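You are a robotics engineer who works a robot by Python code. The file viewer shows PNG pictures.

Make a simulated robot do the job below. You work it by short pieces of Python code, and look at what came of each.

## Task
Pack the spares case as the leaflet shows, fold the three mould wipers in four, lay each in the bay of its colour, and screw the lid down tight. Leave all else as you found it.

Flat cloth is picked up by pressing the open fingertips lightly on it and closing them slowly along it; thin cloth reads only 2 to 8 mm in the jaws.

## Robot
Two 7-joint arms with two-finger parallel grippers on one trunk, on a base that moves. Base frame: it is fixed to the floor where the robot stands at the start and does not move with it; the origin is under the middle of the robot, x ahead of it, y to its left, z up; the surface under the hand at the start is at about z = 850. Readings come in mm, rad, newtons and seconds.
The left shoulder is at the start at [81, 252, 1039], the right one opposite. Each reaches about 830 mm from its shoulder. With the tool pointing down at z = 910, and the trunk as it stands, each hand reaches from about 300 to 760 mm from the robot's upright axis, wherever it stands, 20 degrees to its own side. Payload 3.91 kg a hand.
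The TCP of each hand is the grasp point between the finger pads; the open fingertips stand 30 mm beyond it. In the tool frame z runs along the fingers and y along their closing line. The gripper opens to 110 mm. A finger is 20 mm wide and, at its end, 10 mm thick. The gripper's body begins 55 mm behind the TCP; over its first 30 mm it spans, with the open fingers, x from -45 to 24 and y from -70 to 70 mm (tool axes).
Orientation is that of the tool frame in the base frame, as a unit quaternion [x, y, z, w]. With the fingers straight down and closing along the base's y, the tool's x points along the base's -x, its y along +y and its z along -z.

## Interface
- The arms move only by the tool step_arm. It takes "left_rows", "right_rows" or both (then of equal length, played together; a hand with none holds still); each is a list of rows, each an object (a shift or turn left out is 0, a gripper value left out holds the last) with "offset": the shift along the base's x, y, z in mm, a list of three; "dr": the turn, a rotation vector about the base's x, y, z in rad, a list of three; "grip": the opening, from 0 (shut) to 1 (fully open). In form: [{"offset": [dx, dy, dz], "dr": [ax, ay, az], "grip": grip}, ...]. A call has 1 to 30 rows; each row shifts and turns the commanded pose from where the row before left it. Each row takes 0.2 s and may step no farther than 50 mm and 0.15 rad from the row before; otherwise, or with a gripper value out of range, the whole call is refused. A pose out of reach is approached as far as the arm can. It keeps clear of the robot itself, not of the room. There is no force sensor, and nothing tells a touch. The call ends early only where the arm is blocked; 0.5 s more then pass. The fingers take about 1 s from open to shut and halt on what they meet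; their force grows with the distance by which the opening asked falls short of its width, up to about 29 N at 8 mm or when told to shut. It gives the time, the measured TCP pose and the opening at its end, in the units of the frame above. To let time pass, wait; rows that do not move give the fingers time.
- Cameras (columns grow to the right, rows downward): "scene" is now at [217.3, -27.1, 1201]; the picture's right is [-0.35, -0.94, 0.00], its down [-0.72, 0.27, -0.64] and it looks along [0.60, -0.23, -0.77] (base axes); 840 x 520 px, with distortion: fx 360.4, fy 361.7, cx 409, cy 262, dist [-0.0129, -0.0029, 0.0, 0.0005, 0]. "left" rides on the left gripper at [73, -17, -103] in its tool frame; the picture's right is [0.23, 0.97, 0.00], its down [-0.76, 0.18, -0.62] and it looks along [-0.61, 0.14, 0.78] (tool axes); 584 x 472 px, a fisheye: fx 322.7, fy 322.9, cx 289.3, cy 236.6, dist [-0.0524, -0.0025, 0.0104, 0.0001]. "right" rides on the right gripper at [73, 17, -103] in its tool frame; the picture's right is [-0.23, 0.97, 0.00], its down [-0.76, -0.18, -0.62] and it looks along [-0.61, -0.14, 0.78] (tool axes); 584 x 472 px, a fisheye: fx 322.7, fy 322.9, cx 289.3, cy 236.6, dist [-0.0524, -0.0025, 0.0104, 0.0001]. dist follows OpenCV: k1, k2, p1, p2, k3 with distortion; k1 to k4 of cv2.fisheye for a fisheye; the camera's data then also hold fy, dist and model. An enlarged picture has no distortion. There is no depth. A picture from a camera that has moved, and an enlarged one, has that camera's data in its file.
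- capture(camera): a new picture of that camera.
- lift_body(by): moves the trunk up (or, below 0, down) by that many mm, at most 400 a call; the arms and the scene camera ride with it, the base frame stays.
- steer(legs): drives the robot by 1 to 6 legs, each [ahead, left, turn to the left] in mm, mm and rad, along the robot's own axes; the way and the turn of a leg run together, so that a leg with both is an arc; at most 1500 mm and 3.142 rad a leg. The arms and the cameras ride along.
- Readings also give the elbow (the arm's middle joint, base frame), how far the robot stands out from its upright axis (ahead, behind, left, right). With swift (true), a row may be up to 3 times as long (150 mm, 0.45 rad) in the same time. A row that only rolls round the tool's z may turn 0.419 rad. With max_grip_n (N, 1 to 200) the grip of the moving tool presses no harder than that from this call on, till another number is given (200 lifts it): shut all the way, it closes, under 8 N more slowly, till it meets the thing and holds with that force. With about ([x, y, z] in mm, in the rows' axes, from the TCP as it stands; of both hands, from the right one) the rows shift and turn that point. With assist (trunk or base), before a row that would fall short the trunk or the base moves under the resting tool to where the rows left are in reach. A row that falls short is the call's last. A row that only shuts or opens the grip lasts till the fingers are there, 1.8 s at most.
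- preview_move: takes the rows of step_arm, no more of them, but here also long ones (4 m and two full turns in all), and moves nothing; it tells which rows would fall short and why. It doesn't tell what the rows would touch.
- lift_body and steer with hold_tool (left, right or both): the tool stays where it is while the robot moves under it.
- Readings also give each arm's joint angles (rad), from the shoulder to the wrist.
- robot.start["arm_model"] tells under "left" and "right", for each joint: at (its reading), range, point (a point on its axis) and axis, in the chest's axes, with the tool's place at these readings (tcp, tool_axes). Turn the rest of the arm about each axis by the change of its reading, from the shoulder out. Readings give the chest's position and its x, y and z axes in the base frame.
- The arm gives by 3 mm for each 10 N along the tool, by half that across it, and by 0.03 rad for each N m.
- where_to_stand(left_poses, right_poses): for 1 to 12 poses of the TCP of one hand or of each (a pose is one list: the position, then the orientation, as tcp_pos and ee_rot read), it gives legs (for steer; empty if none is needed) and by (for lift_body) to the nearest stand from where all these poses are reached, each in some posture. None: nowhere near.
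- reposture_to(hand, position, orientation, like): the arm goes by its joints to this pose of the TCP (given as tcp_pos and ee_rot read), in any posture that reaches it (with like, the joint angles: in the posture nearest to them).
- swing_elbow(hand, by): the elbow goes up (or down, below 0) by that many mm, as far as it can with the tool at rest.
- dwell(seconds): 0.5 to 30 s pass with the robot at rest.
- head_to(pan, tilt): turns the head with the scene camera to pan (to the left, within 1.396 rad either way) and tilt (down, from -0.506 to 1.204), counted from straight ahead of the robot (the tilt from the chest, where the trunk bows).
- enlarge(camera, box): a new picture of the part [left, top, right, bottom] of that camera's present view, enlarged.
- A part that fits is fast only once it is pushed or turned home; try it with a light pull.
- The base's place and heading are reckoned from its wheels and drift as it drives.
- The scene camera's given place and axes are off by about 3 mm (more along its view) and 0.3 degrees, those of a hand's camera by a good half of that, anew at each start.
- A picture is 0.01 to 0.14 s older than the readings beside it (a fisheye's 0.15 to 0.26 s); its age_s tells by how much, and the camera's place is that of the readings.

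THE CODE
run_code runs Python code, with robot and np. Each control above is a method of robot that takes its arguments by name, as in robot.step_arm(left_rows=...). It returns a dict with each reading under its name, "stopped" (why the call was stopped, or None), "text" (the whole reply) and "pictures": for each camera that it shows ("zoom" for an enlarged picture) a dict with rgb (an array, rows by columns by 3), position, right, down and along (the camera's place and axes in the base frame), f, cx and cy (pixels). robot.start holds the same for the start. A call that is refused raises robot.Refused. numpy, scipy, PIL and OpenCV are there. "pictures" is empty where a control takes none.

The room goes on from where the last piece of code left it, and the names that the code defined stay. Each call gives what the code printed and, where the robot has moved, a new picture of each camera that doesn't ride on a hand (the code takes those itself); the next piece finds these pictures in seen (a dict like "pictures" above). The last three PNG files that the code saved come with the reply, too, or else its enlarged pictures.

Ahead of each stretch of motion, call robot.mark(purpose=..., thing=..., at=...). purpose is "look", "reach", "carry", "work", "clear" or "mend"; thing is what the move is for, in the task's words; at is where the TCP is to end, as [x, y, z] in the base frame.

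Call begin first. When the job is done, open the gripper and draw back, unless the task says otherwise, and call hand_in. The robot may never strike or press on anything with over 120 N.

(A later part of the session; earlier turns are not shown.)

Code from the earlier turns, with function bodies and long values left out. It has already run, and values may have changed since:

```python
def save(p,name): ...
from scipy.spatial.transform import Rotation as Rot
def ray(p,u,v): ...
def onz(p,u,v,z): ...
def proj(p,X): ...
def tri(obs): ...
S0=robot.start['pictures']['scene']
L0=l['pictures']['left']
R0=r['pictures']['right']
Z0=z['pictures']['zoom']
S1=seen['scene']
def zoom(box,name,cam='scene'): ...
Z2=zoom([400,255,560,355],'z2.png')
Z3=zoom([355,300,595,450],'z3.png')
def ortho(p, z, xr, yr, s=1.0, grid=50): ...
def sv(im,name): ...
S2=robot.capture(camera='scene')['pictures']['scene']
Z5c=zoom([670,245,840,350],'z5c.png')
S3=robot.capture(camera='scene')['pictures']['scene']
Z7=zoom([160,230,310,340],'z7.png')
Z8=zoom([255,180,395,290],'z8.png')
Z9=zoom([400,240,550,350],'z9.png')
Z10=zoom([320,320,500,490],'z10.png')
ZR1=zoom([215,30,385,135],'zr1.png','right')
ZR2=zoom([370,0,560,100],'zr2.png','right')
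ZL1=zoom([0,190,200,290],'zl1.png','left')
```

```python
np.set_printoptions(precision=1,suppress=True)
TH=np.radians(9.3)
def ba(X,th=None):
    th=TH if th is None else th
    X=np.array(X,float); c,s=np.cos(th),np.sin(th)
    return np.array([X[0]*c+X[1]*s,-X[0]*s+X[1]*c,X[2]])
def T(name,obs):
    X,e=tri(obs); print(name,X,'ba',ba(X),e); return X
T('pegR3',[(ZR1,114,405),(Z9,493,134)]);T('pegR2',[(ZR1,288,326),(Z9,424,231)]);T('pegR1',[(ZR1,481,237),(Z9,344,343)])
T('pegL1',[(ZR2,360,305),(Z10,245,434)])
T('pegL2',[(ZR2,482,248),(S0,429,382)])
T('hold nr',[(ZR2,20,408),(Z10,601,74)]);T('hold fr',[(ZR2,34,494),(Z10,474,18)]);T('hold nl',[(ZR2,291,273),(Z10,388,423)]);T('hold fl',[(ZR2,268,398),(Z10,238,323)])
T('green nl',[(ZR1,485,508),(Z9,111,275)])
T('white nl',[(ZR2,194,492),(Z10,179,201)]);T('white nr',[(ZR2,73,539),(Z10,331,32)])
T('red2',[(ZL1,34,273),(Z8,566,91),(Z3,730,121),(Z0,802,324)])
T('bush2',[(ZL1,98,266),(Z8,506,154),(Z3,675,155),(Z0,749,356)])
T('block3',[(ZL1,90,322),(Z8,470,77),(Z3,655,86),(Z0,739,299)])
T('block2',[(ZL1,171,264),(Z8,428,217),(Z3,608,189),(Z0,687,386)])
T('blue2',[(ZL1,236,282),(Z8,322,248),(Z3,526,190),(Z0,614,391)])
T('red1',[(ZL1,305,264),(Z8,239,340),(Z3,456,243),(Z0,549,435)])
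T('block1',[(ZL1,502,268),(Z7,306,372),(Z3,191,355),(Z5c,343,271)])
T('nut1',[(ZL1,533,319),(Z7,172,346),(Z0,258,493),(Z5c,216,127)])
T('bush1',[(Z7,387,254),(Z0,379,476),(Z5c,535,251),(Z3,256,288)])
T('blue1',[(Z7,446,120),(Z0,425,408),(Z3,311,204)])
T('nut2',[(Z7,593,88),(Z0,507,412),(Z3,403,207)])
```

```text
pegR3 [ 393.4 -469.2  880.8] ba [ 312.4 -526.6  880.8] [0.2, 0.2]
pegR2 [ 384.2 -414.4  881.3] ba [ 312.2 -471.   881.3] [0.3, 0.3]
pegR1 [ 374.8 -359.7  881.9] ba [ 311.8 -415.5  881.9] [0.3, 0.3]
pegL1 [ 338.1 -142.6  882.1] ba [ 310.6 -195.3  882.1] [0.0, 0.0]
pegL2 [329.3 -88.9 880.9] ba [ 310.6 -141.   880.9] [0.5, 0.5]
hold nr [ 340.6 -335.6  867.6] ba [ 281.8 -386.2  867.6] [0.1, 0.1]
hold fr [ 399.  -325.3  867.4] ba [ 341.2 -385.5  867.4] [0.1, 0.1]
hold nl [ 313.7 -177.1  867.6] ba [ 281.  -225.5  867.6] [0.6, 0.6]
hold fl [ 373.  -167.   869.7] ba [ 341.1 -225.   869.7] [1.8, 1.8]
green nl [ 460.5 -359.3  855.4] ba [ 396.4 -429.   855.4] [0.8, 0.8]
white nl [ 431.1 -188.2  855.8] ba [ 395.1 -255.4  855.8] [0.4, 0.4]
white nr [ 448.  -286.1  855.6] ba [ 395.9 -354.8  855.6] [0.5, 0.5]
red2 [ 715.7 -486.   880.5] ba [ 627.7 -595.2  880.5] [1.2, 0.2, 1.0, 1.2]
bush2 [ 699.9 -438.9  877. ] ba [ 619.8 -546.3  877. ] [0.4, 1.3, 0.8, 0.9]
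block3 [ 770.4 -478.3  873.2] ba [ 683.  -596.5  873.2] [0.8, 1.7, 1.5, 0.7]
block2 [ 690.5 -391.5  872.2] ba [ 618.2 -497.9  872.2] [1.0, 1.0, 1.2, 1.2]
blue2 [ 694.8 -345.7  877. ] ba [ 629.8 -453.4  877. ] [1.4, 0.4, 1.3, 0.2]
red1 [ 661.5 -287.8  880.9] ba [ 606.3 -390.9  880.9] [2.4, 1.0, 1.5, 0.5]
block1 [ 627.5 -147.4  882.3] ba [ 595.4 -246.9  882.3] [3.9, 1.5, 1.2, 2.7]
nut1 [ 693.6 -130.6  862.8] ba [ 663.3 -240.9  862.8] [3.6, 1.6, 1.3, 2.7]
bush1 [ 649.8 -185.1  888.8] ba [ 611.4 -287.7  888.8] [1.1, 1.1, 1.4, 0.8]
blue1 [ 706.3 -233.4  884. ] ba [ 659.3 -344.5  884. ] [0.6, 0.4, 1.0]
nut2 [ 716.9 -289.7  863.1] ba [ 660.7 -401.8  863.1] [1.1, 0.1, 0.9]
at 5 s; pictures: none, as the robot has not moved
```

```python
TH=np.radians(9.55)
def height(p,top,bot,zb):
    B=onz(p,*bot,zb); o,d=ray(p,*top)
    t=np.dot(B[:2]-o[:2],d[:2])/np.dot(d[:2],d[:2]); X=o+t*d
    return B,X[2]-zb
print('blue1',height(Z7,(446,120),(477,211),854))
print('bush1',height(Z7,(387,254),(420,336),854))
print('blue2',height(Z8,(322,248),(339,338),854))
print('bush2',height(Z8,(506,154),(513,226),854))
print('red2',height(Z8,(566,91),(573,170),854))
print('block2',height(Z8,(394,236),(407,309),854))
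print('block1',height(Z5c,(275,224),(193,308),854))
print('peg',height(Z9,(344,343),(337,409),856))
def orthoB(p,z,br,ar,s=1.0,grid=50):
    c,sn=np.cos(TH),np.sin(TH); Rm=np.array([[c,sn,0],[-sn,c,0],[0,0,1]])
    q=dict(p); 
    for k in ('position','right','down','along'): q[k]=Rm@np.array(p[k],float)
    return ortho(q,z,br,ar,s,grid)
a=orthoB(S1,892,(520,720),(-650,-170),2.5,20); b=orthoB(ZL1,892,(520,720),(-650,-170),2.5,20)
sv(np.vstack([a,b]),'o1.png')
a=orthoB(S0,906,(220,560),(-620,0),1.8,20); b=orthoB(R0,906,(220,560),(-620,0),1.8,20)
sv(np.vstack([a,b]),'o2.png')
T('case far right corner',[(S0,587,120),(Z8,720,104)])
T('case near right corner',[(Z9,722,33),(R0,153,96)])
T('case far left corner',[(S2,540,269),(L0,339,207),(S0,234,253)])
T('divider',[(Z10,172,281),(ZR2,296,421)])
```

```text
blue1 (array([ 693.5, -228.3,  854. ]), np.float64(38.27212951569334))
bush1 (array([ 649.6, -185. ,  854. ]), np.float64(33.64981028254829))
blue2 (array([ 672.5, -331.9,  854. ]), np.float64(39.127665613296585))
bush2 (array([ 684.2, -425.5,  854. ]), np.float64(33.10512135765225))
red2 (array([ 699.6, -472. ,  854. ]), np.float64(37.34218532522516))
block2 (array([ 668.8, -360.2,  854. ]), np.float64(32.44072126111155))
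block1 (array([ 630.7, -133.9,  854. ]), np.float64(33.700295121266436))
peg (array([ 374.1, -359.3,  856. ]), np.float64(26.414210474903143))
case far right corner [ 634.1 -495.9  899.4] ba [ 543.  -594.2  899.4] [0.8, 0.8]
case near right corner [ 353.9 -537.8  902.7] ba [ 259.7 -589.1  902.7] [1.2, 1.2]
case far left corner [531.1  62.5 905.9] ba [534.1 -26.5 905.9] [1.2, 3.0, 2.1]
divider [ 389.5 -157.2  887.7] ba [ 358.  -219.6  887.7] [0.3, 0.3]
at 5 s; pictures: o1.png, o2.png
```

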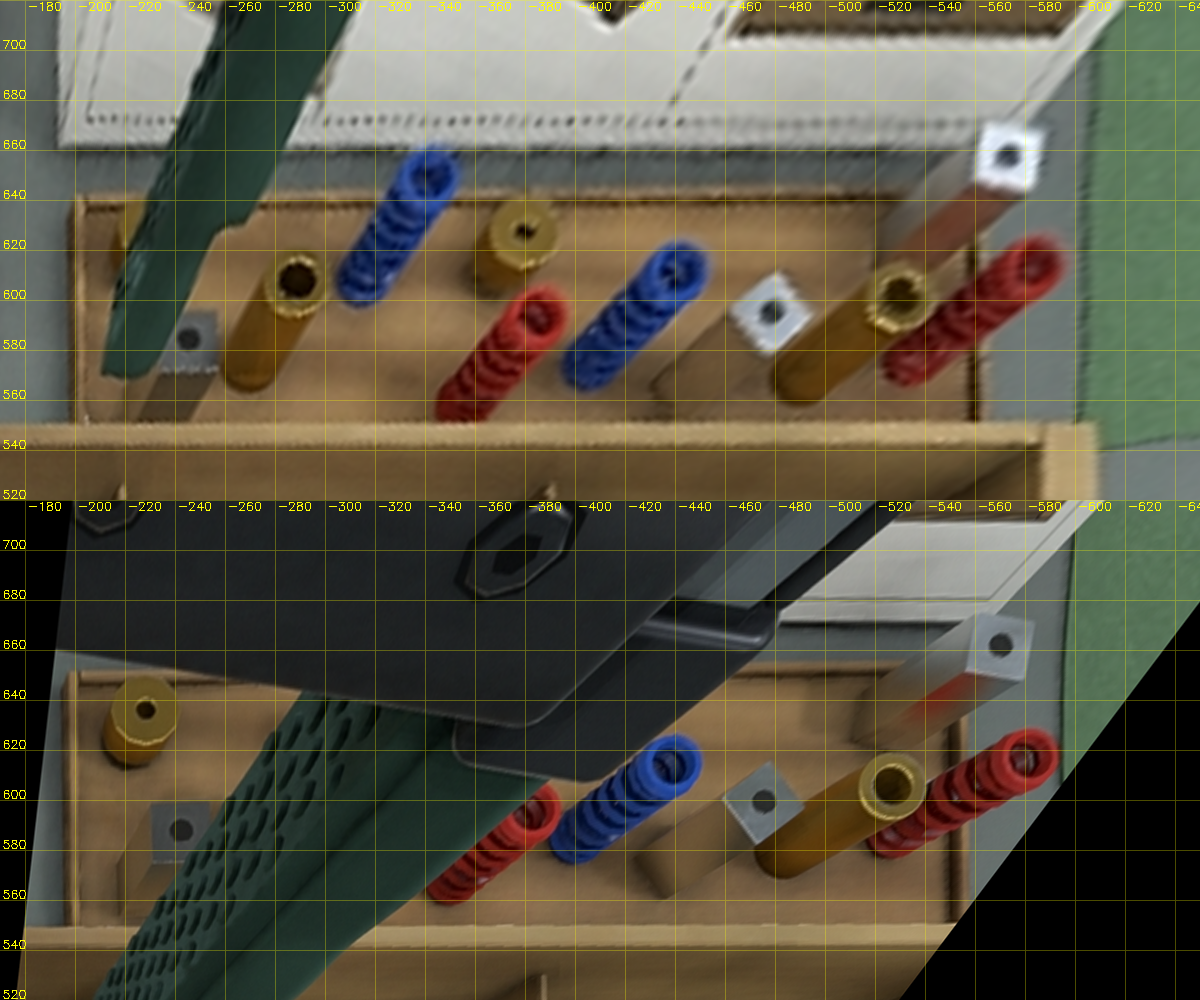

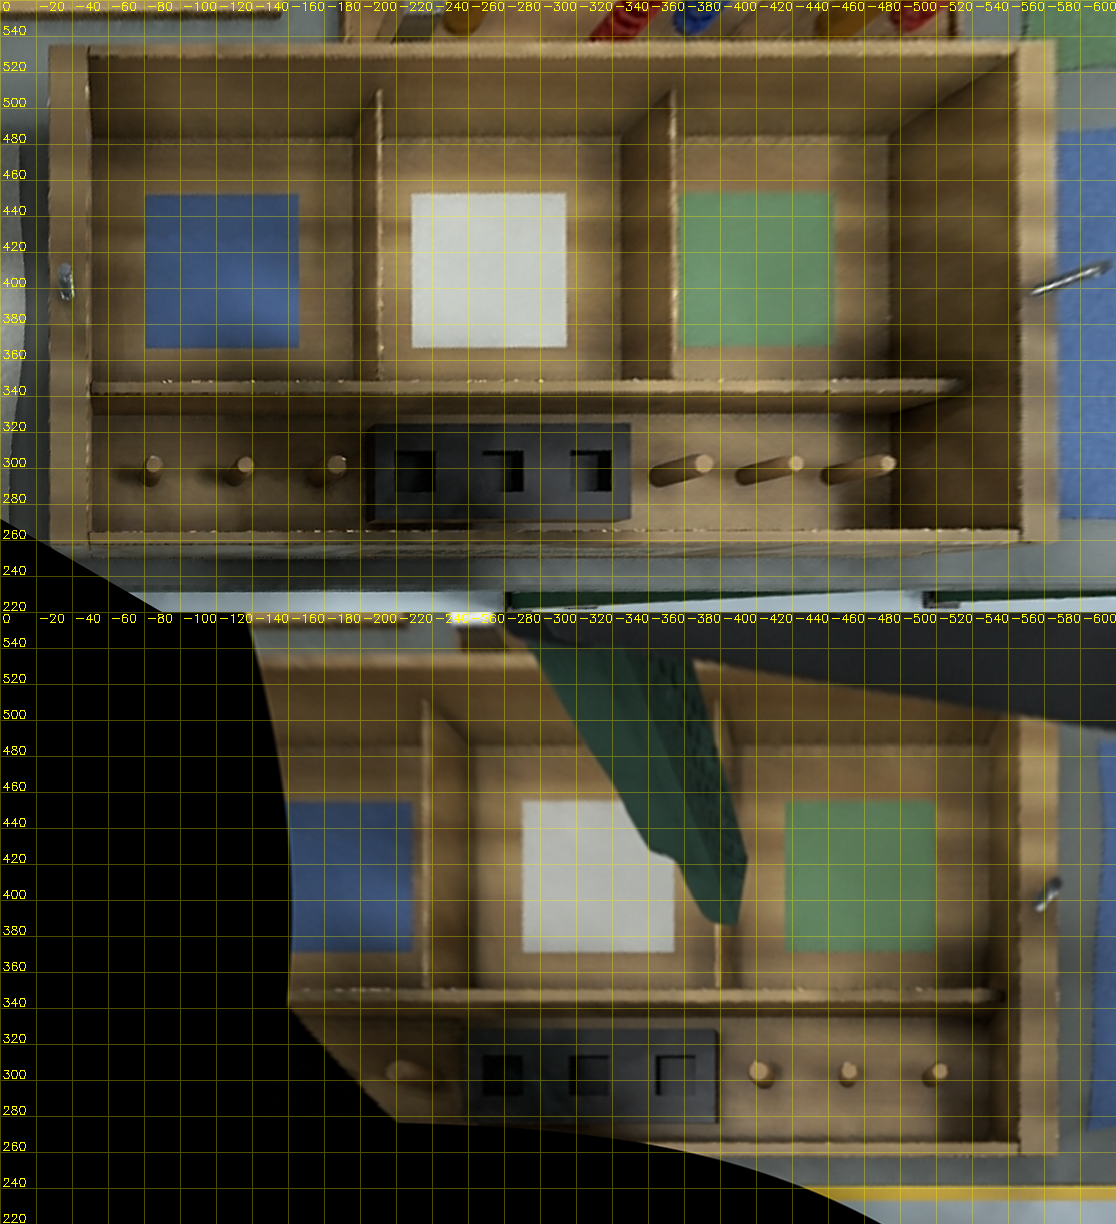

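```python
ORG=np.zeros(2)
def W(b,a,z):
    c,s=np.cos(TH),np.sin(TH); return np.array([ORG[0]+b*c-a*s,ORG[1]+b*s+a*c,z],float)
def ba(X):
    X=np.array(X,float); c,s=np.cos(TH),np.sin(TH); x,y=X[0]-ORG[0],X[1]-ORG[1]
    return np.array([x*c+y*s,-x*s+y*c,X[2]])
R_DOWN=Rot.from_quat([0,1,0,0])
def ori(yaw_deg=0,tilt_deg=0,tilt_dir=0):
    # yaw relative to the case; tilt: fingers lean toward direction tilt_dir (deg from +b toward +a)
    r=Rot.from_euler('z',TH+np.radians(yaw_deg))*R_DOWN
    if tilt_deg:
        d=TH+np.radians(tilt_dir); ax=np.array([np.sin(d),-np.cos(d),0])
        r=Rot.from_rotvec(ax*np.radians(tilt_deg))*r
    return r
def pose(b,a,z,yaw=0,tilt=0,tdir=0): return [float(v) for v in list(W(b,a,z))+list(ori(yaw,tilt,tdir).as_quat())]
def wts(lp=None,rp=None):
    kw={}
    if lp: kw['left_poses']=lp
    if rp: kw['right_poses']=rp
    o=robot.where_to_stand(**kw); print(o['text']); return o
o=wts([pose(650,-341,897),pose(311,-87,899),pose(311,-142,899),pose(311,-142,950),pose(612,-290,897),pose(591,-246,897),pose(311,-252,899)],
      [pose(612,-440,897,90),pose(615,-583,897),pose(665,-577,897),pose(311,-527,899),pose(311,-417,899),pose(311,-362,950),pose(311,-307,899)])
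print(o.keys())
o=wts(None,[pose(650,-341,897),pose(311,-87,899),pose(311,-142,899),pose(612,-440,897,90),pose(665,-577,897),pose(311,-527,899),pose(311,-307,899)])
o=wts([pose(650,-341,897),pose(311,-87,899),pose(311,-142,899),pose(612,-440,897,-90)],None)
o=wts([pose(311,-87,899)],None)
o=wts(None,[pose(850,-900,880),pose(600,-900,880)])
# leaflet corners
print(ba(onz(S1,355,380,850)),ba(onz(S1,541,332,850)))
print(height(S1,(505,194),(541,332),850))
```

```text
legs: None
by: None
dict_keys(['stopped', 'text', 'legs', 'by', 'pictures'])
legs: [[150.0, -150.0, 0.0]]
by: 200.0
legs: [[150.0, -600.0, 0.0]]
by: 0.0
legs: []
by: 0.0
legs: [[225.0, -525.0, 0.0], [0.0, 0.0, 0.524]]
by: 100.0
[ 716.6 -209.9  850. ] [ 688.9 -607.3  850. ]
(array([ 780.1, -484.6,  850. ]), np.float64(282.3898094495664))
at 5 s; pictures: scene
```

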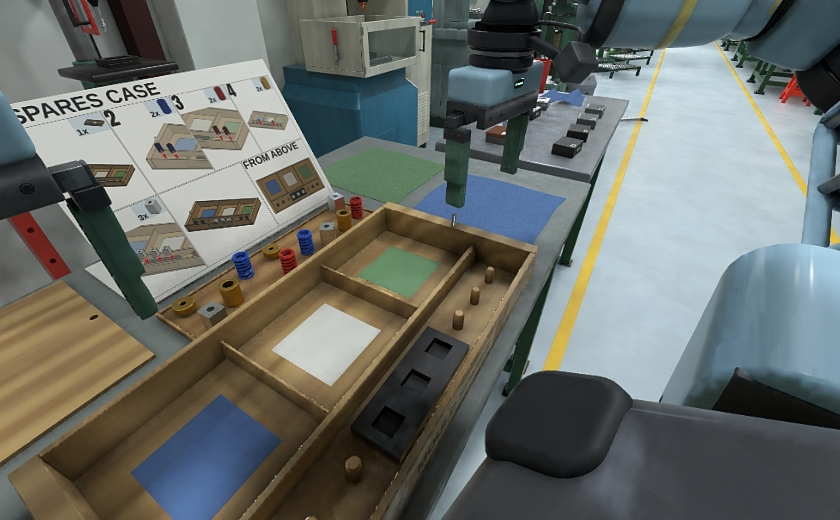

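```python
ST=dict(robot.start)
def upd(o):
    for k,v in o.items():
        if k not in ('pictures','text'): ST[k]=v
    return o
def cur(h): return np.array(ST[h+'_tcp_pos'],float),Rot.from_quat(ST[h+'_ee_rot'])
def prev(h,pts,show=True):
    p,r=cur(h); rows=[]
    for P,Rr in pts:
        rows.append({'offset':[float(v) for v in np.array(P)-p],'dr':[float(v) for v in (Rr*r.inv()).as_rotvec()]}); p,r=np.array(P,float),Rr
    o=robot.preview_move(**{h+'_rows':rows})
    if show: print(h,np.array(pts[-1][0]),o['text'][:600].replace('\n',' | '))
    return o
for P in ([311,-55,899],[311,0,899],[311,-110,899],[311,-220,899],[340,0,899],[360,0,899]):
    o=prev('right',[([400,P[1],1000],R_DOWN),(P,R_DOWN)])
print(o.keys())
for P in ([311,55,899],[311,165,899],[650,-35,897],[612,15,897]):
    prev('left',[([400,P[1],1000],R_DOWN),(P,R_DOWN)])
```

```text
right [311 -55 899] right hand would fall short: row 1, 2 (row 1: the arm would meet the other arm; short by 66.0 mm and 0.0 rad; another posture of the arm reaches the last pose; with assist the robot looks for a place from which the rows are in reach)
right [311   0 899] right hand would fall short: row 1, 2 (row 1: the arm would meet the other arm; short by 120.0 mm and 0.0 rad; another posture of the arm reaches the last pose; with assist the robot looks for a place from which the rows are in reach)
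right [ 311 -110  899] right hand would fall short: row 1 (row 1: the arm would meet the other arm; short by 11.0 mm and 0.0 rad; another posture of the arm reaches the last pose; with assist the robot looks for a place from which the rows are in reach)
right [ 311 -220  899] right hand would fall short: row 2 (row 2: joint 4 at its end (1 is at the shoulder); short by 22.0 mm and 0.0 rad; the last pose is in reach with the trunk moved by -100.0 mm; with assist the robot looks for a place from which the rows are in reach)
right [340   0 899] right hand would fall short: row 1, 2 (row 1: the arm would meet the other arm; short by 120.0 mm and 0.0 rad; the last pose is in reach with the trunk moved by 50.0 mm; with assist the robot looks for a place from which the rows are in reach)
right [360   0 899] right hand would fall short: row 1, 2 (row 1: the arm would meet the other arm; short by 120.0 mm and 0.0 rad; the last pose is in reach with the trunk moved by 50.0 mm; with assist the robot looks for a place from which the rows are in reach)
dict_keys(['stopped', 'text', 'right hand would fall short', 'pictures'])
left [311  55 899] every row is in reach
left [311 165 899] left hand would fall short: row 2 (row 2: joint 4 at its end (1 is at the shoulder); short by 7.0 mm and 0.0 rad; the last pose is in reach with the trunk moved by 100.0 mm; with assist the robot looks for a place from which the rows are in reach)
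left [650 -35 897] left hand would fall short: row 2 (row 2: the arm would meet the robot's body; short by 6.0 mm and 0.0 rad; no clear posture reaches the last pose from here; it does with the base 100.0 mm ahead and 0.0 to the left; it does with the tool turned by [0.0, -0.262, 0.0] rad about the base axes; with assist the robot looks for a place from which the rows are in reach)
left [612  15 897] every row is in reach
at 5 s; pictures: scene
```

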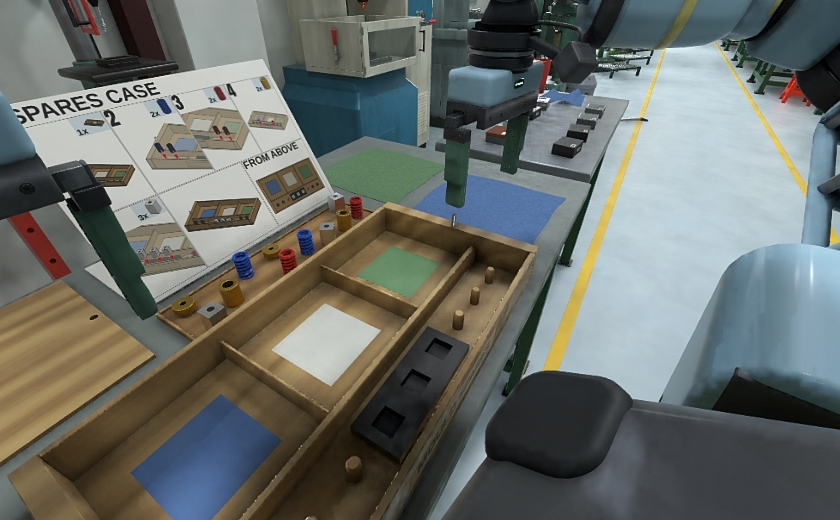

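```python
za=zoom([300,0,584,60],'za.png','right')
zb=zoom([0,0,300,60],'zb.png','left')
zc=zoom([470,170,620,420],'zc.png')
for p in (za,zb): print({k:v for k,v in p.items() if k!='rgb'}, p['rgb'].shape)
```

```text
{'position': array([ 330. , -411.9, 1161.3]), 'right': array([ 0.2,  1. , -0. ]), 'down': array([ 0.8, -0.2,  0.6]), 'along': array([ 0.6, -0.1, -0.8]), 'f': 277.2, 'cx': -10.6, 'cy': 594.2, 'age_s': 0.188} (584, 584, 3)
{'position': array([ 359.7,  -30.2, 1195.6]), 'right': array([-0.2,  1. , -0. ]), 'down': array([0.8, 0.2, 0.6]), 'along': array([ 0.6,  0.1, -0.8]), 'f': 267.1, 'cx': 572.5, 'cy': 572.5, 'age_s': 0.251} (584, 584, 3)
at 5 s; pictures: za.png, zb.png, zc.png
```

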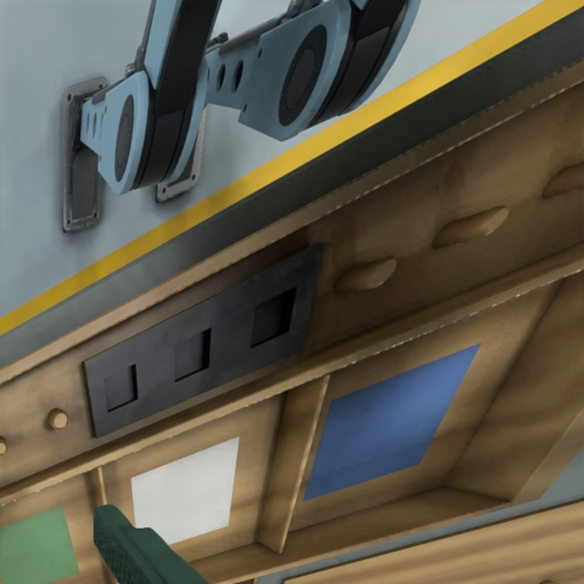

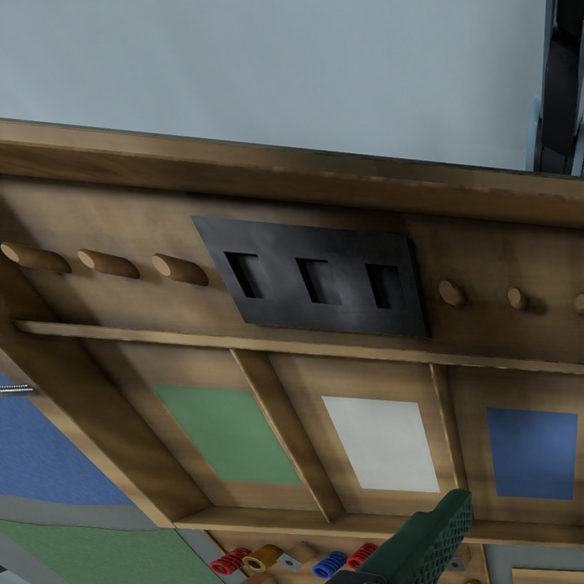

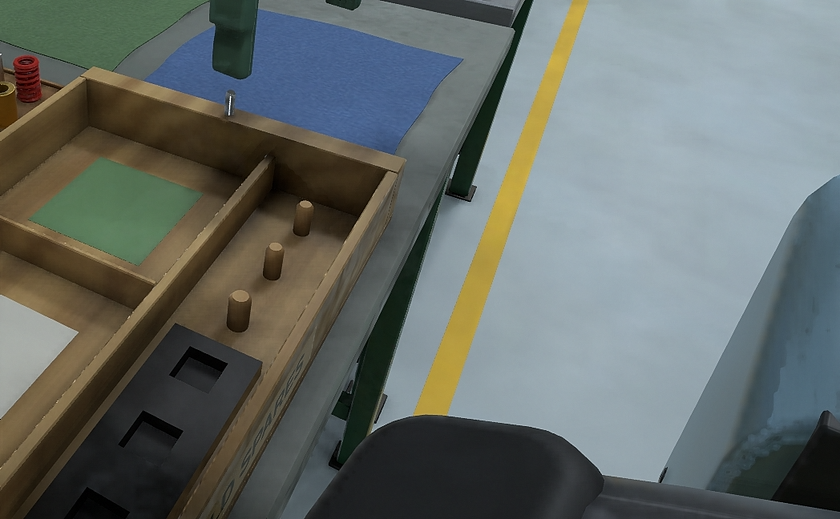

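```python
AM=robot.start['arm_model']
def fk(h,q,chest=None):
    m=AM[h]; R=np.eye(3); t=np.zeros(3); pts=[]; axs=[]
    for i in range(7):
        p=R@np.array(m['point'][i])+t; a=R@np.array(m['axis'][i]); a/=np.linalg.norm(a); pts.append(p); axs.append(a)
        Ri=Rot.from_rotvec(a*(q[i]-m['at'][i])).as_matrix()
        R=Ri@R; t=Ri@(t-p)+p
    P=R@np.array(m['tcp'])+t; Rt=R@np.array(m['tool_axes']).T
    cp,cR=chest if chest is not None else (np.array(ST['chest position']),np.array(ST['chest axes']).T)
    return cp+cR@P,cR@Rt,[cp+cR@p for p in pts],[cR@a for a in axs]
for h in('left','right'):
    P,Rm,pts,_=fk(h,ST[h+'_joint angles']); print(P,Rot.from_matrix(Rm).as_quat().round(3).tolist(),pts[1],pts[3],pts[5])
robot.mark(purpose='reach',thing='blue spring',at=[float(v) for v in W(650,-341,897)])
o=upd(robot.lift_body(by=200,hold_tool='both')); print(o['text'])
```

```text
[ 431.7  -15.9 1093.3] [-0.001, 1.0, -0.0, 0.0] [  80.5  251.2 1038.3] [ 394.6  261.  1151.9] [ 431.6  -15.7 1283.3]
[ 403.  -429.6 1057.6] [-0.0, 1.0, -0.001, -0.0] [  80.5 -252.8 1038.3] [ 122.  -545.4 1194.2] [ 403.  -429.3 1247.6]
time_s: 8.5
left_tcp_pos: [431.5, -15.5, 1093.1]
left_ee_rot: [0.0, 1.0, 0.0, 0.0]
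left_width: 110.0
left_joint angles: [1.834, 0.18, -1.548, 1.573, -1.501, 1.606, -1.745]
left_elbow: [348.1, 281.8, 1270.5]
right_tcp_pos: [403.5, -429.2, 1057.1]
right_ee_rot: [0.0, 1.0, 0.0, 0.001]
right_width: 109.9
right_joint angles: [-0.415, 2.11, 0.307, 1.887, 1.909, -1.108, 0.48]
right_elbow: [144.4, -531.5, 1374.5]
trunk travel left (down, up): [-500.0, 14.0]
robot x, y, heading: [-0.4, -0.8, -0.0]
stands out: [477.0, 280.0, 339.0, 612.0]
chest position: [-2.5, -0.6, 1250.4]
chest axes: [[0.9813, 0.0, -0.1923], [0.0, 1.0, 0.0], [0.1923, 0.0, 0.9813]]
head pan, tilt: [-0.85, 0.649]
at 9 s; pictures: scene
```

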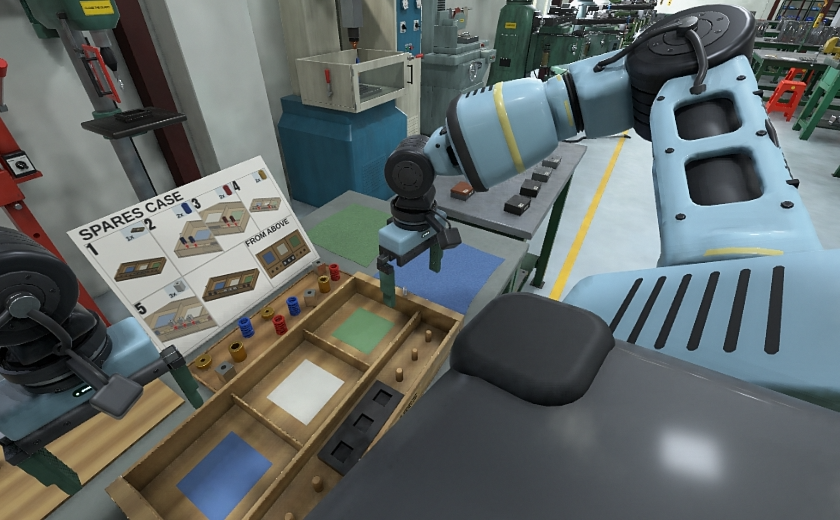

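```python
S4=seen['scene']; print(S4['position'])
Z11=zoom([185,250,355,385],'z11.png')
Z12=zoom([60,150,330,370],'z12.png')
def rel(b,a,z,b0,a0): return np.array([b-b0,a-a0,z],float)
def yawR(d): return Rot.from_euler('z',np.radians(d))*R_DOWN
b0,a0=75,-400
for (b,a,z,yw) in [(650,-341,897,0),(612,-440,897,90),(612,-440,897,-90),(311,-87,899,0),(311,-142,899,0),(311,-142,899,90),(311,-142,899,-90),(311,-252,899,0),(311,-252,950,0)]:
    P=rel(b,a,z,b0,a0); print(yw,end=' '); prev('left',[([400,100,1000],yawR(yw)),(P+[0,0,70],yawR(yw)),(P,yawR(yw))])
for (b,a,z,yw) in [(665,-577,897,0),(602,-483,897,45),(311,-527,899,0),(311,-472,899,0)]:
    P=rel(b,a,z,b0,a0); print(yw,end=' '); prev('right',[([400,-250,1000],yawR(yw)),(P+[0,0,70],yawR(yw)),(P,yawR(yw))])
```

```text
[  89.9  -65.2 1442.1]
0 left [575.  59. 897.] every row is in reach
90 left [537. -40. 897.] every row is in reach
-90 left [537. -40. 897.] left hand would fall short: row 1, 2, 3 (row 1: joint 7 at its end (1 is at the shoulder); short by 28.0 mm and 0.297 rad; another posture of the arm reaches the last pose; with assist the robot looks for a place from which the rows are in reach)
0 left [236. 313. 899.] left hand would fall short: row 2 (row 2: joint 4 at its end (1 is at the shoulder); short by 29.0 mm and 0.0 rad; another posture of the arm reaches the last pose; with assist the robot looks for a place from which the rows are in reach)
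0 left [236. 258. 899.] left hand would fall short: row 2, 3 (row 2: joint 4 at its end (1 is at the shoulder); short by 30.0 mm and 0.0 rad; another posture of the arm reaches the last pose; with assist the robot looks for a place from which the rows are in reach)
90 left [236. 258. 899.] left hand would fall short: row 2, 3 (row 2: joint 4 at its end (1 is at the shoulder); short by 31.0 mm and 0.0 rad; another posture of the arm reaches the last pose; with assist the robot looks for a place from which the rows are in reach)
-90 left [236. 258. 899.] left hand would fall short: row 1, 2, 3 (row 1: joint 7 at its end (1 is at the shoulder); short by 28.0 mm and 0.297 rad; another posture of the arm reaches the last pose; with assist the robot looks for a place from which the rows are in reach)
0 left [236. 148. 899.] every row is in reach
0 left [236. 148. 950.] left hand would fall short: row 2, 3 (row 2: joint 4 at its end (1 is at the shoulder); short by 11.0 mm and 0.0 rad; another posture of the arm reaches the last pose; with assist the robot looks for a place from which the rows are in reach)
0 right [ 590. -177.  897.] right hand would fall short: row 2, 3 (row 2: joint 1, 2 at its end (1 is at the shoulder); short by 97.0 mm and 0.0 rad; another posture of the arm reaches the last pose; with assist the robot looks for a place from which the rows are in reach)
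45 right [527. -83. 897.] right hand would fall short: row 2, 3 (row 2: joint 1, 2 at its end (1 is at the shoulder); short by 116.0 mm and 0.0 rad; another posture of the arm reaches the last pose; with assist the robot looks for a place from which the rows are in reach)
0 right [ 236. -127.  899.] right hand would fall short: row 2, 3 (row 2: joint 1, 2 at its end (1 is at the shoulder); short by 22.0 mm and 0.0 rad; another posture of the arm reaches the last pose; with assist the robot looks for a place from which the rows are in reach)
0 right [236. -72. 899.] right hand would fall short: row 2, 3 (row 2: joint 1, 2 at its end (1 is at the shoulder); short by 83.0 mm and 0.0 rad; another posture of the arm reaches the last pose; with assist the robot looks for a place from which the rows are in reach)
at 9 s; pictures: scene, z11.png, z12.png
```

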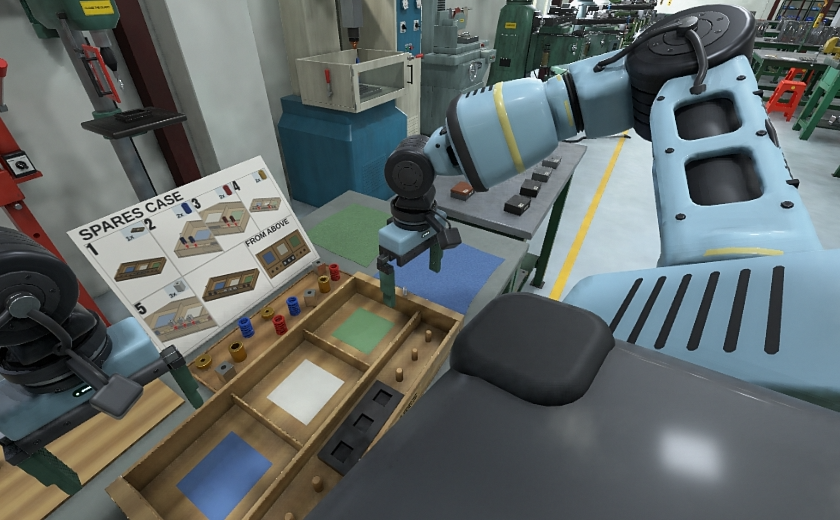

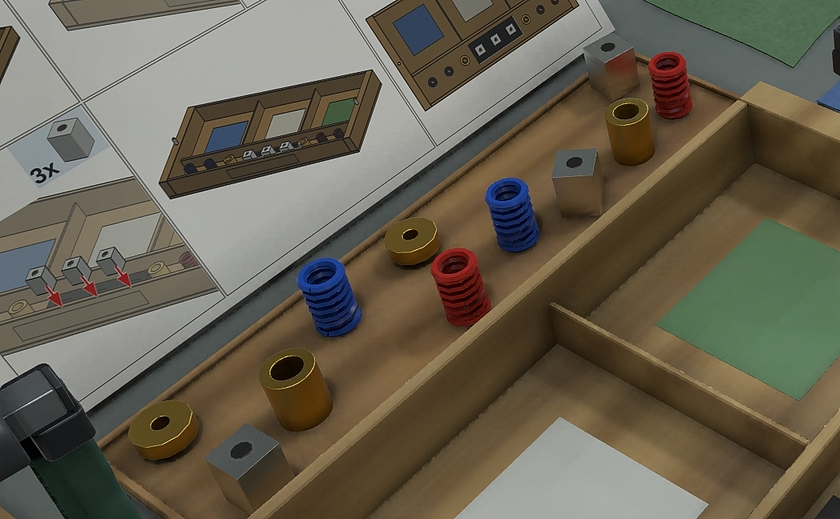

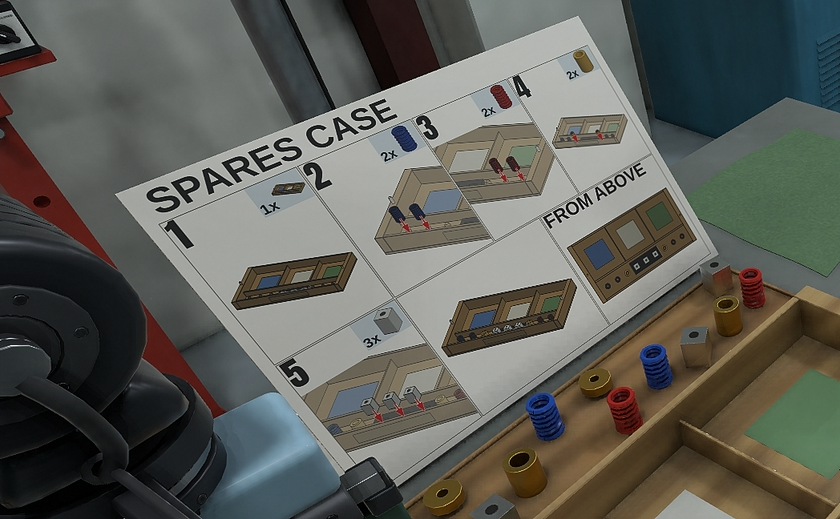

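```python
parts={}
parts['red2']=T('red2',[(ZL1,34,273),(Z8,566,91),(Z3,730,121),(Z11,667,63)])
parts['bush2']=T('bush2',[(ZL1,98,266),(Z8,506,154),(Z3,675,155),(Z11,627,112)])
parts['block3']=T('block3',[(ZL1,90,322),(Z8,470,77),(Z3,655,86),(Z11,608,47)])
parts['block2']=T('block2',[(ZL1,171,264),(Z8,428,217),(Z3,608,189),(Z11,574,163)])
parts['blue2']=T('blue2',[(ZL1,236,282),(Z8,322,248),(Z3,526,190),(Z11,507,193)])
parts['red1']=T('red1',[(ZL1,305,264),(Z8,239,340),(Z3,456,243),(Z11,455,265)])
parts['block1']=T('block1',[(ZL1,502,268),(Z7,306,372),(Z3,191,355),(Z11,241,448)])
parts['nut1']=T('nut1',[(ZL1,533,319),(Z7,172,346),(Z0,258,493),(Z11,160,423)])
parts['bush1']=T('bush1',[(Z7,387,254),(Z0,379,476),(Z3,256,288),(Z11,286,370)])
parts['blue1']=T('blue1',[(Z7,446,120),(Z0,425,408),(Z3,311,204),(Z11,321,276)])
parts['nut2']=T('nut2',[(Z7,593,88),(Z0,507,412),(Z3,403,207),(Z11,410,234)])
T('leaf tr',[(S1,505,194),(Z12,578,16),(S3,261,59)])
T('leaf br',[(Z2,737,345),(Z12,718,255)])
parts={k:ba(v) for k,v in parts.items()}
def leg_to(b,a,dhead=0):
    x,y,hd=ST['robot x, y, heading']; Pt=W(b,a,0)[:2]-[x,y]; dth=TH+dhead-hd
    ang=-(hd+dth/2); c,s=np.cos(ang),np.sin(ang); v=np.array([c*Pt[0]-s*Pt[1],s*Pt[0]+c*Pt[1]])/np.sinc(dth/2/np.pi)
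    return [float(v[0]),float(v[1]),float(dth)]
lg=leg_to(55,-745); print(lg)
robot.mark(purpose='reach',thing='blue spring',at=[float(v) for v in W(650,-341,897)])
o=upd(robot.steer(legs=[lg])); print(o['text'])
o=upd(robot.head_to(pan=0.5,tilt=0.7))
```

```text
red2 [ 708.  -478.6  884.9] ba [ 618.8 -589.4  884.9] [2.2, 1.1, 1.5, 2.4]
bush2 [ 691.9 -432.   881.7] ba [ 610.7 -540.8  881.7] [2.5, 0.4, 1.7, 3.1]
block3 [ 756.8 -466.7  881.1] ba [ 668.9 -585.8  881.1] [3.3, 0.6, 2.2, 3.1]
block2 [ 680.  -382.7  879.2] ba [ 607.1 -490.2  879.2] [2.9, 0.7, 2.0, 3.2]
blue2 [ 682.8 -337.4  885. ] ba [ 617.4 -446.   885. ] [2.8, 1.3, 2.2, 3.7]
red1 [ 654.7 -284.2  885. ] ba [ 598.5 -388.9  885. ] [2.6, 1.8, 2.4, 3.5]
block1 [ 636.5 -149.5  872.4] ba [ 602.9 -253.   872.4] [2.3, 0.7, 2.3, 2.2]
nut1 [ 698.1 -131.1  857.4] ba [ 666.7 -245.1  857.4] [3.1, 0.3, 1.9, 2.9]
bush1 [ 646.2 -184.   890.6] ba [ 606.7 -288.7  890.6] [0.3, 0.5, 1.8, 1.1]
blue1 [ 688.3 -226.6  895.8] ba [ 641.1 -337.6  895.8] [0.3, 1.1, 2.1, 1.8]
nut2 [ 709.2 -286.   868.4] ba [ 651.9 -399.7  868.4] [0.8, 0.4, 1.4, 0.9]
leaf tr [ 953.5 -477.5 1109.2] ba [ 861.1 -629.  1109.2] [0.5, 2.0, 1.5]
leaf br [ 783.5 -487.4  869.1] ba [ 691.8 -610.6  869.1] [3.8, 3.8]
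[117.42625899382018, -737.9259275528224, 0.16667894356545848]
time_s: 15.7
left_tcp_pos: [602.9, -684.9, 1093.6]
left_ee_rot: [-0.076, 0.997, 0.0, 0.0]
left_width: 110.0
left_joint angles: [1.836, 0.18, -1.546, 1.574, -1.501, 1.607, -1.745]
left_elbow: [477.9, -403.4, 1270.1]
right_tcp_pos: [639.4, -1098.9, 1058.9]
right_ee_rot: [-0.077, 0.997, -0.001, 0.0]
right_width: 109.9
right_joint angles: [-0.412, 2.108, 0.307, 1.887, 1.909, -1.11, 0.482]
right_elbow: [395.3, -1240.8, 1378.6]
trunk travel left (down, up): [-498.0, 16.0]
robot x, y, heading: [175.8, -738.0, 0.151]
stands out: [477.0, 280.0, 339.0, 612.0]
chest position: [171.4, -737.0, 1250.3]
chest axes: [[0.9699, 0.1496, -0.1923], [-0.1524, 0.9883, 0.0003], [0.1901, 0.029, 0.9813]]
head pan, tilt: [-0.85, 0.649]
at 18 s; pictures: scene
```

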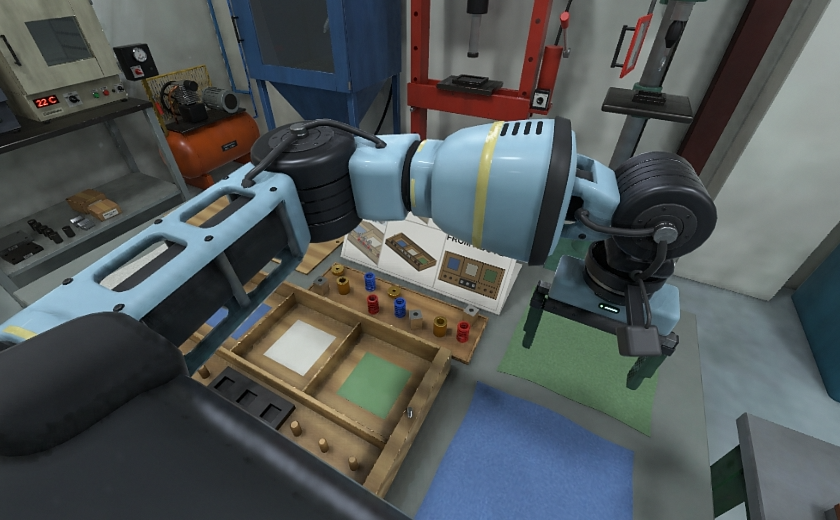

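```python
S5=seen['scene']
Z13=zoom([200,290,440,480],'z13.png')
Z14=zoom([300,255,490,355],'z14.png')
L1=robot.capture(camera='left')['pictures']['left']; save(L1,'l1.png')
print(ba(list(ST['robot x, y, heading'][:2])+[0]))
```

```text
[  50.9 -757.     0. ]
at 18 s; pictures: z13.png, z14.png, l1.png
```

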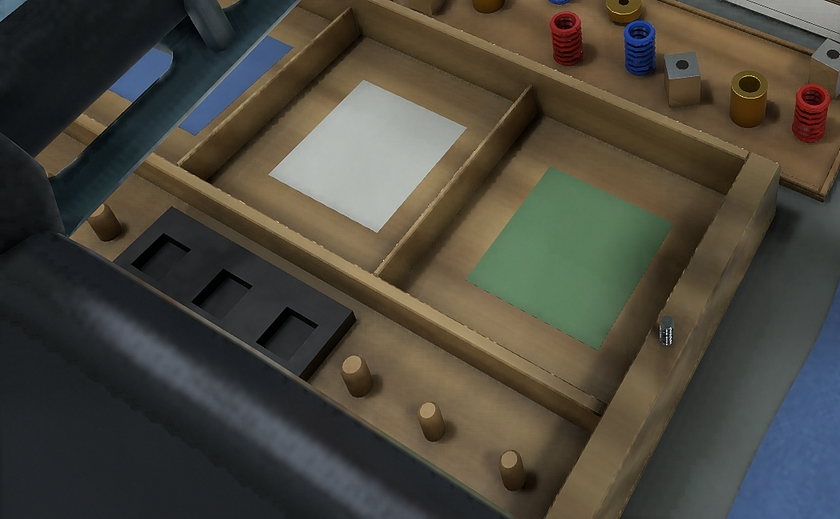

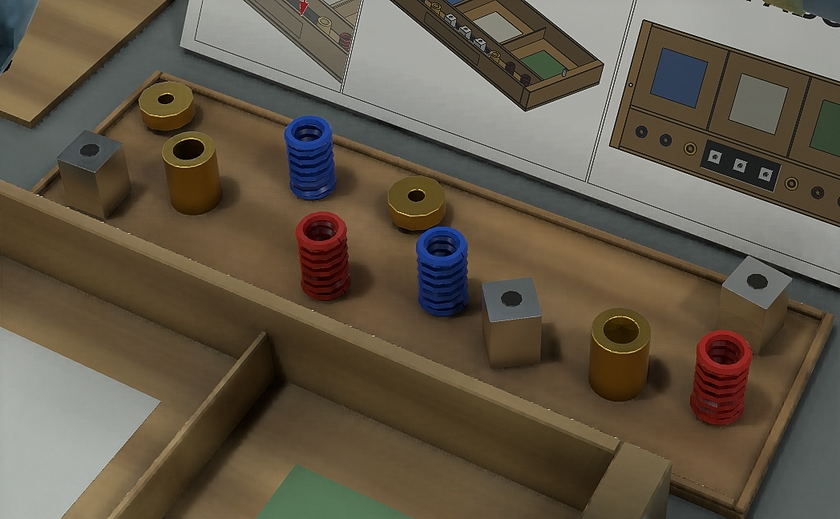

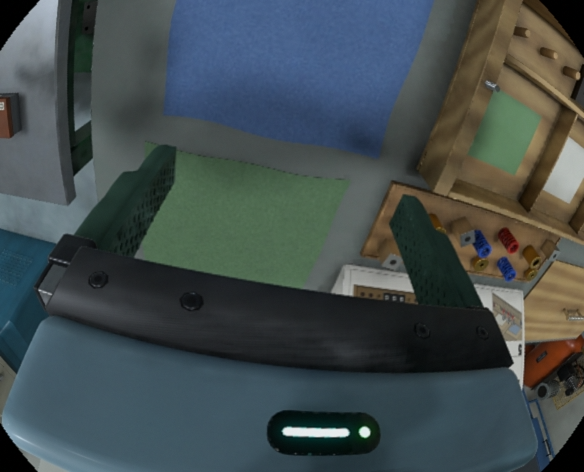

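```python
def fit2d(model,obs):
    M=np.array(model,float)[:,:2]; O=np.array(obs,float)[:,:2]
    m0,o0=M.mean(0),O.mean(0); H=(M-m0).T@(O-o0)
    th=np.arctan2(H[0,1]-H[1,0],H[0,0]+H[1,1]); R=np.array([[np.cos(th),-np.sin(th)],[np.sin(th),np.cos(th)]])
    t=o0-R@m0; res=O-(M@R.T+t); sc=np.sqrt(((O-o0)**2).sum()/((M-m0)**2).sum())
    return th,t,res,sc
feat=[((394,-257,856),(269,174)),((494,-257,856),(364,80)),((494,-357,856),(466,129)),((394,-357,856),(377,232)),
      ((394,-430,856),(467,280)),((494,-430,856),(551,166)),((494,-530,856),(672,222)),((394,-530,856),(598,349)),
      ((310,-417,881),(353,363)),((310,-472,881),(428,409)),((310,-527,881),(509,458))]
th,t,res,sc=fit2d([f[0] for f in feat],[onz(Z13,*f[1],f[0][2]) for f in feat]); print(np.degrees(th),t,sc); print(res)
TH,ORG=th,t
print('robot',ba(list(ST['robot x, y, heading'][:2])+[0]),np.degrees(ST['robot x, y, heading'][2]-TH))
for k,(u,v,z) in dict(blue1=(308,132,892),blue2=(441,244,892),red1=(321,229,892),red2=(724,349,892),bush1=(189,149,888),bush2=(621,330,888),block1=(89,150,887),block2=(511,299,887),block3=(757,281,887),nut1=(165,98,868),nut2=(416,196,868)).items():
    parts[k]=ba(onz(Z14,u,v,z)); print(k,parts[k])
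CMD={}
def slerp(r0,r1,s): return Rot.from_rotvec((r1*r0.inv()).as_rotvec()*s)*r0
def plan(p0,r0,wps,v=40,w=0.12,blend=25,ease=True):
    # wps: list of (pos,rot,grip or None); returns list of (pos,rot,grip) per row along a corner-rounded path
    P=[np.array(p0,float)]+[np.array(x[0],float) for x in wps]; Rs=[r0]+[x[1] for x in wps]
    n=len(wps); dense=[]
    def at(u):
        i=min(int(u),n-1); s=u-i; return P[i]+(P[i+1]-P[i])*s
    Ls=[np.linalg.norm(P[i+1]-P[i]) for i in range(n)]
    us=np.linspace(0,n,200*n+1); pts=np.array([at(u) for u in us])
    for i in range(1,n):
        if Ls[i-1]<1e-6 or Ls[i]<1e-6: continue
        d=min(blend,0.45*Ls[i-1],0.45*Ls[i])
        if d<=0: continue
        ua,ub=i-d/Ls[i-1],i+d/Ls[i]; A,B=at(ua),at(ub); m=(us>ua)&(us<ub); s=((us[m]-ua)/(ub-ua))[:,None]
        pts[m]=(1-s)**2*A+2*s*(1-s)*P[i]+s**2*B
    ang=[np.linalg.norm((Rs[i+1]*Rs[i].inv()).as_rotvec()) for i in range(n)]
    vs=v if hasattr(v,'__len__') else [v]*n
    seg=np.minimum(us[:-1].astype(int),n-1)
    dt=np.maximum(np.linalg.norm(np.diff(pts,axis=0),axis=1)/np.array(vs)[seg],np.array(ang)[seg]/200/w)+1e-9
    tt=np.r_[0,np.cumsum(dt)]; Tt=tt[-1]
    if ease and Tt>1.5:
        N=int(np.ceil(Tt+1)); wts_=np.ones(N); wts_[0]=wts_[-1]=0.5
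    else:
        N=max(1,int(np.ceil(Tt-1e-6))); wts_=np.ones(N)
    ts=np.cumsum(wts_)/wts_.sum()*Tt; out=[]
    for t_ in ts:
        u=np.interp(t_,tt,us); i=min(int(u-1e-9),n-1); i=max(i,0)
        p=np.array([np.interp(u,us,pts[:,k]) for k in range(3)])
        out.append((p,slerp(Rs[i],Rs[i+1],u-i),wps[i][2] if len(wps[i])>2 else None))
    return out
def torows(p,r,seq):
    rows=[]
    for P,Rr,g in seq:
        row={'offset':[float(x) for x in P-p],'dr':[float(x) for x in (Rr*r.inv()).as_rotvec()]}
        if g is not None: row['grip']=float(g)
        rows.append(row); p,r=P,Rr
    return rows
def brief(o,hs=('left','right')):
    s=''
    for h in hs:
        p,r=cur(h); e=(r*ori(0).inv()).as_rotvec()
        s+=f"{h}: ba={ba(p)} rot={np.degrees(e)} w={ST[h+'_width']} q={np.round(ST[h+'_joint angles'],2).tolist()}\n"
    print(s+f"t={ST['time_s']} stopped={o.get('stopped')}")
def send(rows,**kw):
    # rows: dict hand->rows
    n=max(len(v) for v in rows.values()); o=None
    for h in rows: rows[h]=rows[h]+[{'offset':[0,0,0]}]*(n-len(rows[h]))
    for i in range(0,n,30):
        o=upd(robot.step_arm(**{h+'_rows':v[i:i+30] for h,v in rows.items()},**kw))
        if o.get('stopped'): print('STOPPED',o['text']); break
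    return o
def go(h,wps,v=40,w=0.12,blend=25,check=True,dry=False,quiet=False,**kw):
    p,r=cur(h); rows=torows(p,r,plan(p,r,wps,v,w,blend))
    if check or dry:
        pv=robot.preview_move(**{h+'_rows':rows[:30]})
        if dry or 'every row is in reach' not in pv['text']:
            print(len(rows),'rows; PREVIEW:',pv['text'])
            if dry: return None
            raise RuntimeError('not in reach')
    o=send({h:rows},**kw)
    if not quiet: brief(o,(h,))
    return o
def grip(h,g,**kw):
    o=send({h:[{'grip':float(g)}]},**kw); brief(o,(h,)); return o
def cap(c,name=None):
    p=robot.capture(camera=c)['pictures'][c]
    if name: save(p,name)
    return p
def mark(purpose,thing,P): robot.mark(purpose=purpose,thing=thing,at=[float(v) for v in P])
def zoom_at(cam,X,half,name=None,p=None):
    p=p or cap(cam); u,v=proj(p,X)[0]; H,Wd=p['rgb'].shape[:2]
    hw=half*(840/520 if cam=='scene' else 1)
    box=[int(max(0,u-hw)),int(max(0,v-half)),int(min(Wd,u+hw)),int(min(H,v+half))]
    z=robot.enlarge(camera=cam,box=box)['pictures']['zoom']
    if name: save(z,name)
    return z
b1=parts['blue1']
go('left',[(W(b1[0]-15,b1[1],975),ori(0),0.45)],dry=True)
go('left',[(W(b1[0]-15,b1[1],975),ori(0),0.45),(W(b1[0],b1[1],897),ori(0)),(W(b1[0],b1[1],965),ori(0)),(W(310,-87,965),ori(0)),(W(310,-87,899),ori(0))],v=48,dry=True)
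```

```text
9.287387478695424 [  4.7 -13.9] 0.9919543981251624
[[ 0.4 -0.9]
 [-0.6 -1.7]
 [-2.  -0.7]
 [-0.   0.3]
 [ 0.3 -1.4]
 [-0.  -1. ]
 [-0.2  1.4]
 [ 0.5  0.5]
 [ 0.9  0.8]
 [ 0.5  1.1]
 [ 0.4  1.4]]
robot [  52.  -742.3    0. ] -0.6357247722199929
blue1 [ 646.  -341.3  892. ]
blue2 [ 609.3 -439.2  892. ]
red1 [ 591.1 -384.   892. ]
red2 [ 612.3 -580.4  892. ]
bush1 [ 610.5 -292.3  888. ]
bush2 [ 604.2 -534.6  888. ]
block1 [ 586.9 -247.2  887. ]
block2 [ 598.2 -482.1  887. ]
block3 [ 661.7 -578.   887. ]
nut1 [ 654.1 -241.7  868. ]
nut2 [ 652.5 -400.2  868. ]
13 rows; PREVIEW: every row is in reach
23 rows; PREVIEW: left hand would fall short: row 19, 20, 21 (row 19: joint 7 at its end (1 is at the shoulder); short by 12.0 mm and 0.0 rad; another posture of the arm reaches the last pose; with assist the robot looks for a place from which the rows are in reach)
at 18 s; pictures: scene
```

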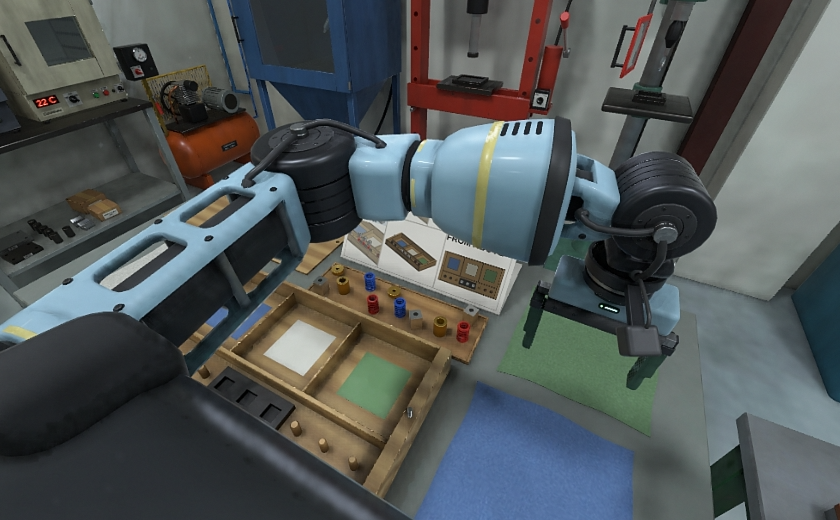

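```python
go('left',[(W(b1[0],b1[1],960),ori(90),0.42),(W(b1[0],b1[1],897),ori(90)),(W(b1[0],b1[1],965),ori(90)),(W(310,-87,965),ori(90)),(W(310,-87,899),ori(90))],v=48,w=0.14,dry=True)
mark('reach','blue spring',W(b1[0],b1[1],897))
go('left',[(W(b1[0]-10,b1[1]-30,1000),ori(85),0.42),(W(b1[0],b1[1],945),ori(90),0.42)],v=42,w=0.13)
L2=cap('left','l2.png')
Lz2=zoom_at('left',W(b1[0],b1[1],885),60,'lz2.png',L2)
```

```text
25 rows; PREVIEW: every row is in reach
left: ba=[ 645.3 -341.9  942.4] rot=[ 0.1 -0.1 90. ] w=45.9 q=[1.58, 0.68, -1.6, 0.89, -1.59, 1.37, -1.35]
t=21.1 stopped=None
at 21 s; pictures: scene, l2.png, lz2.png
```

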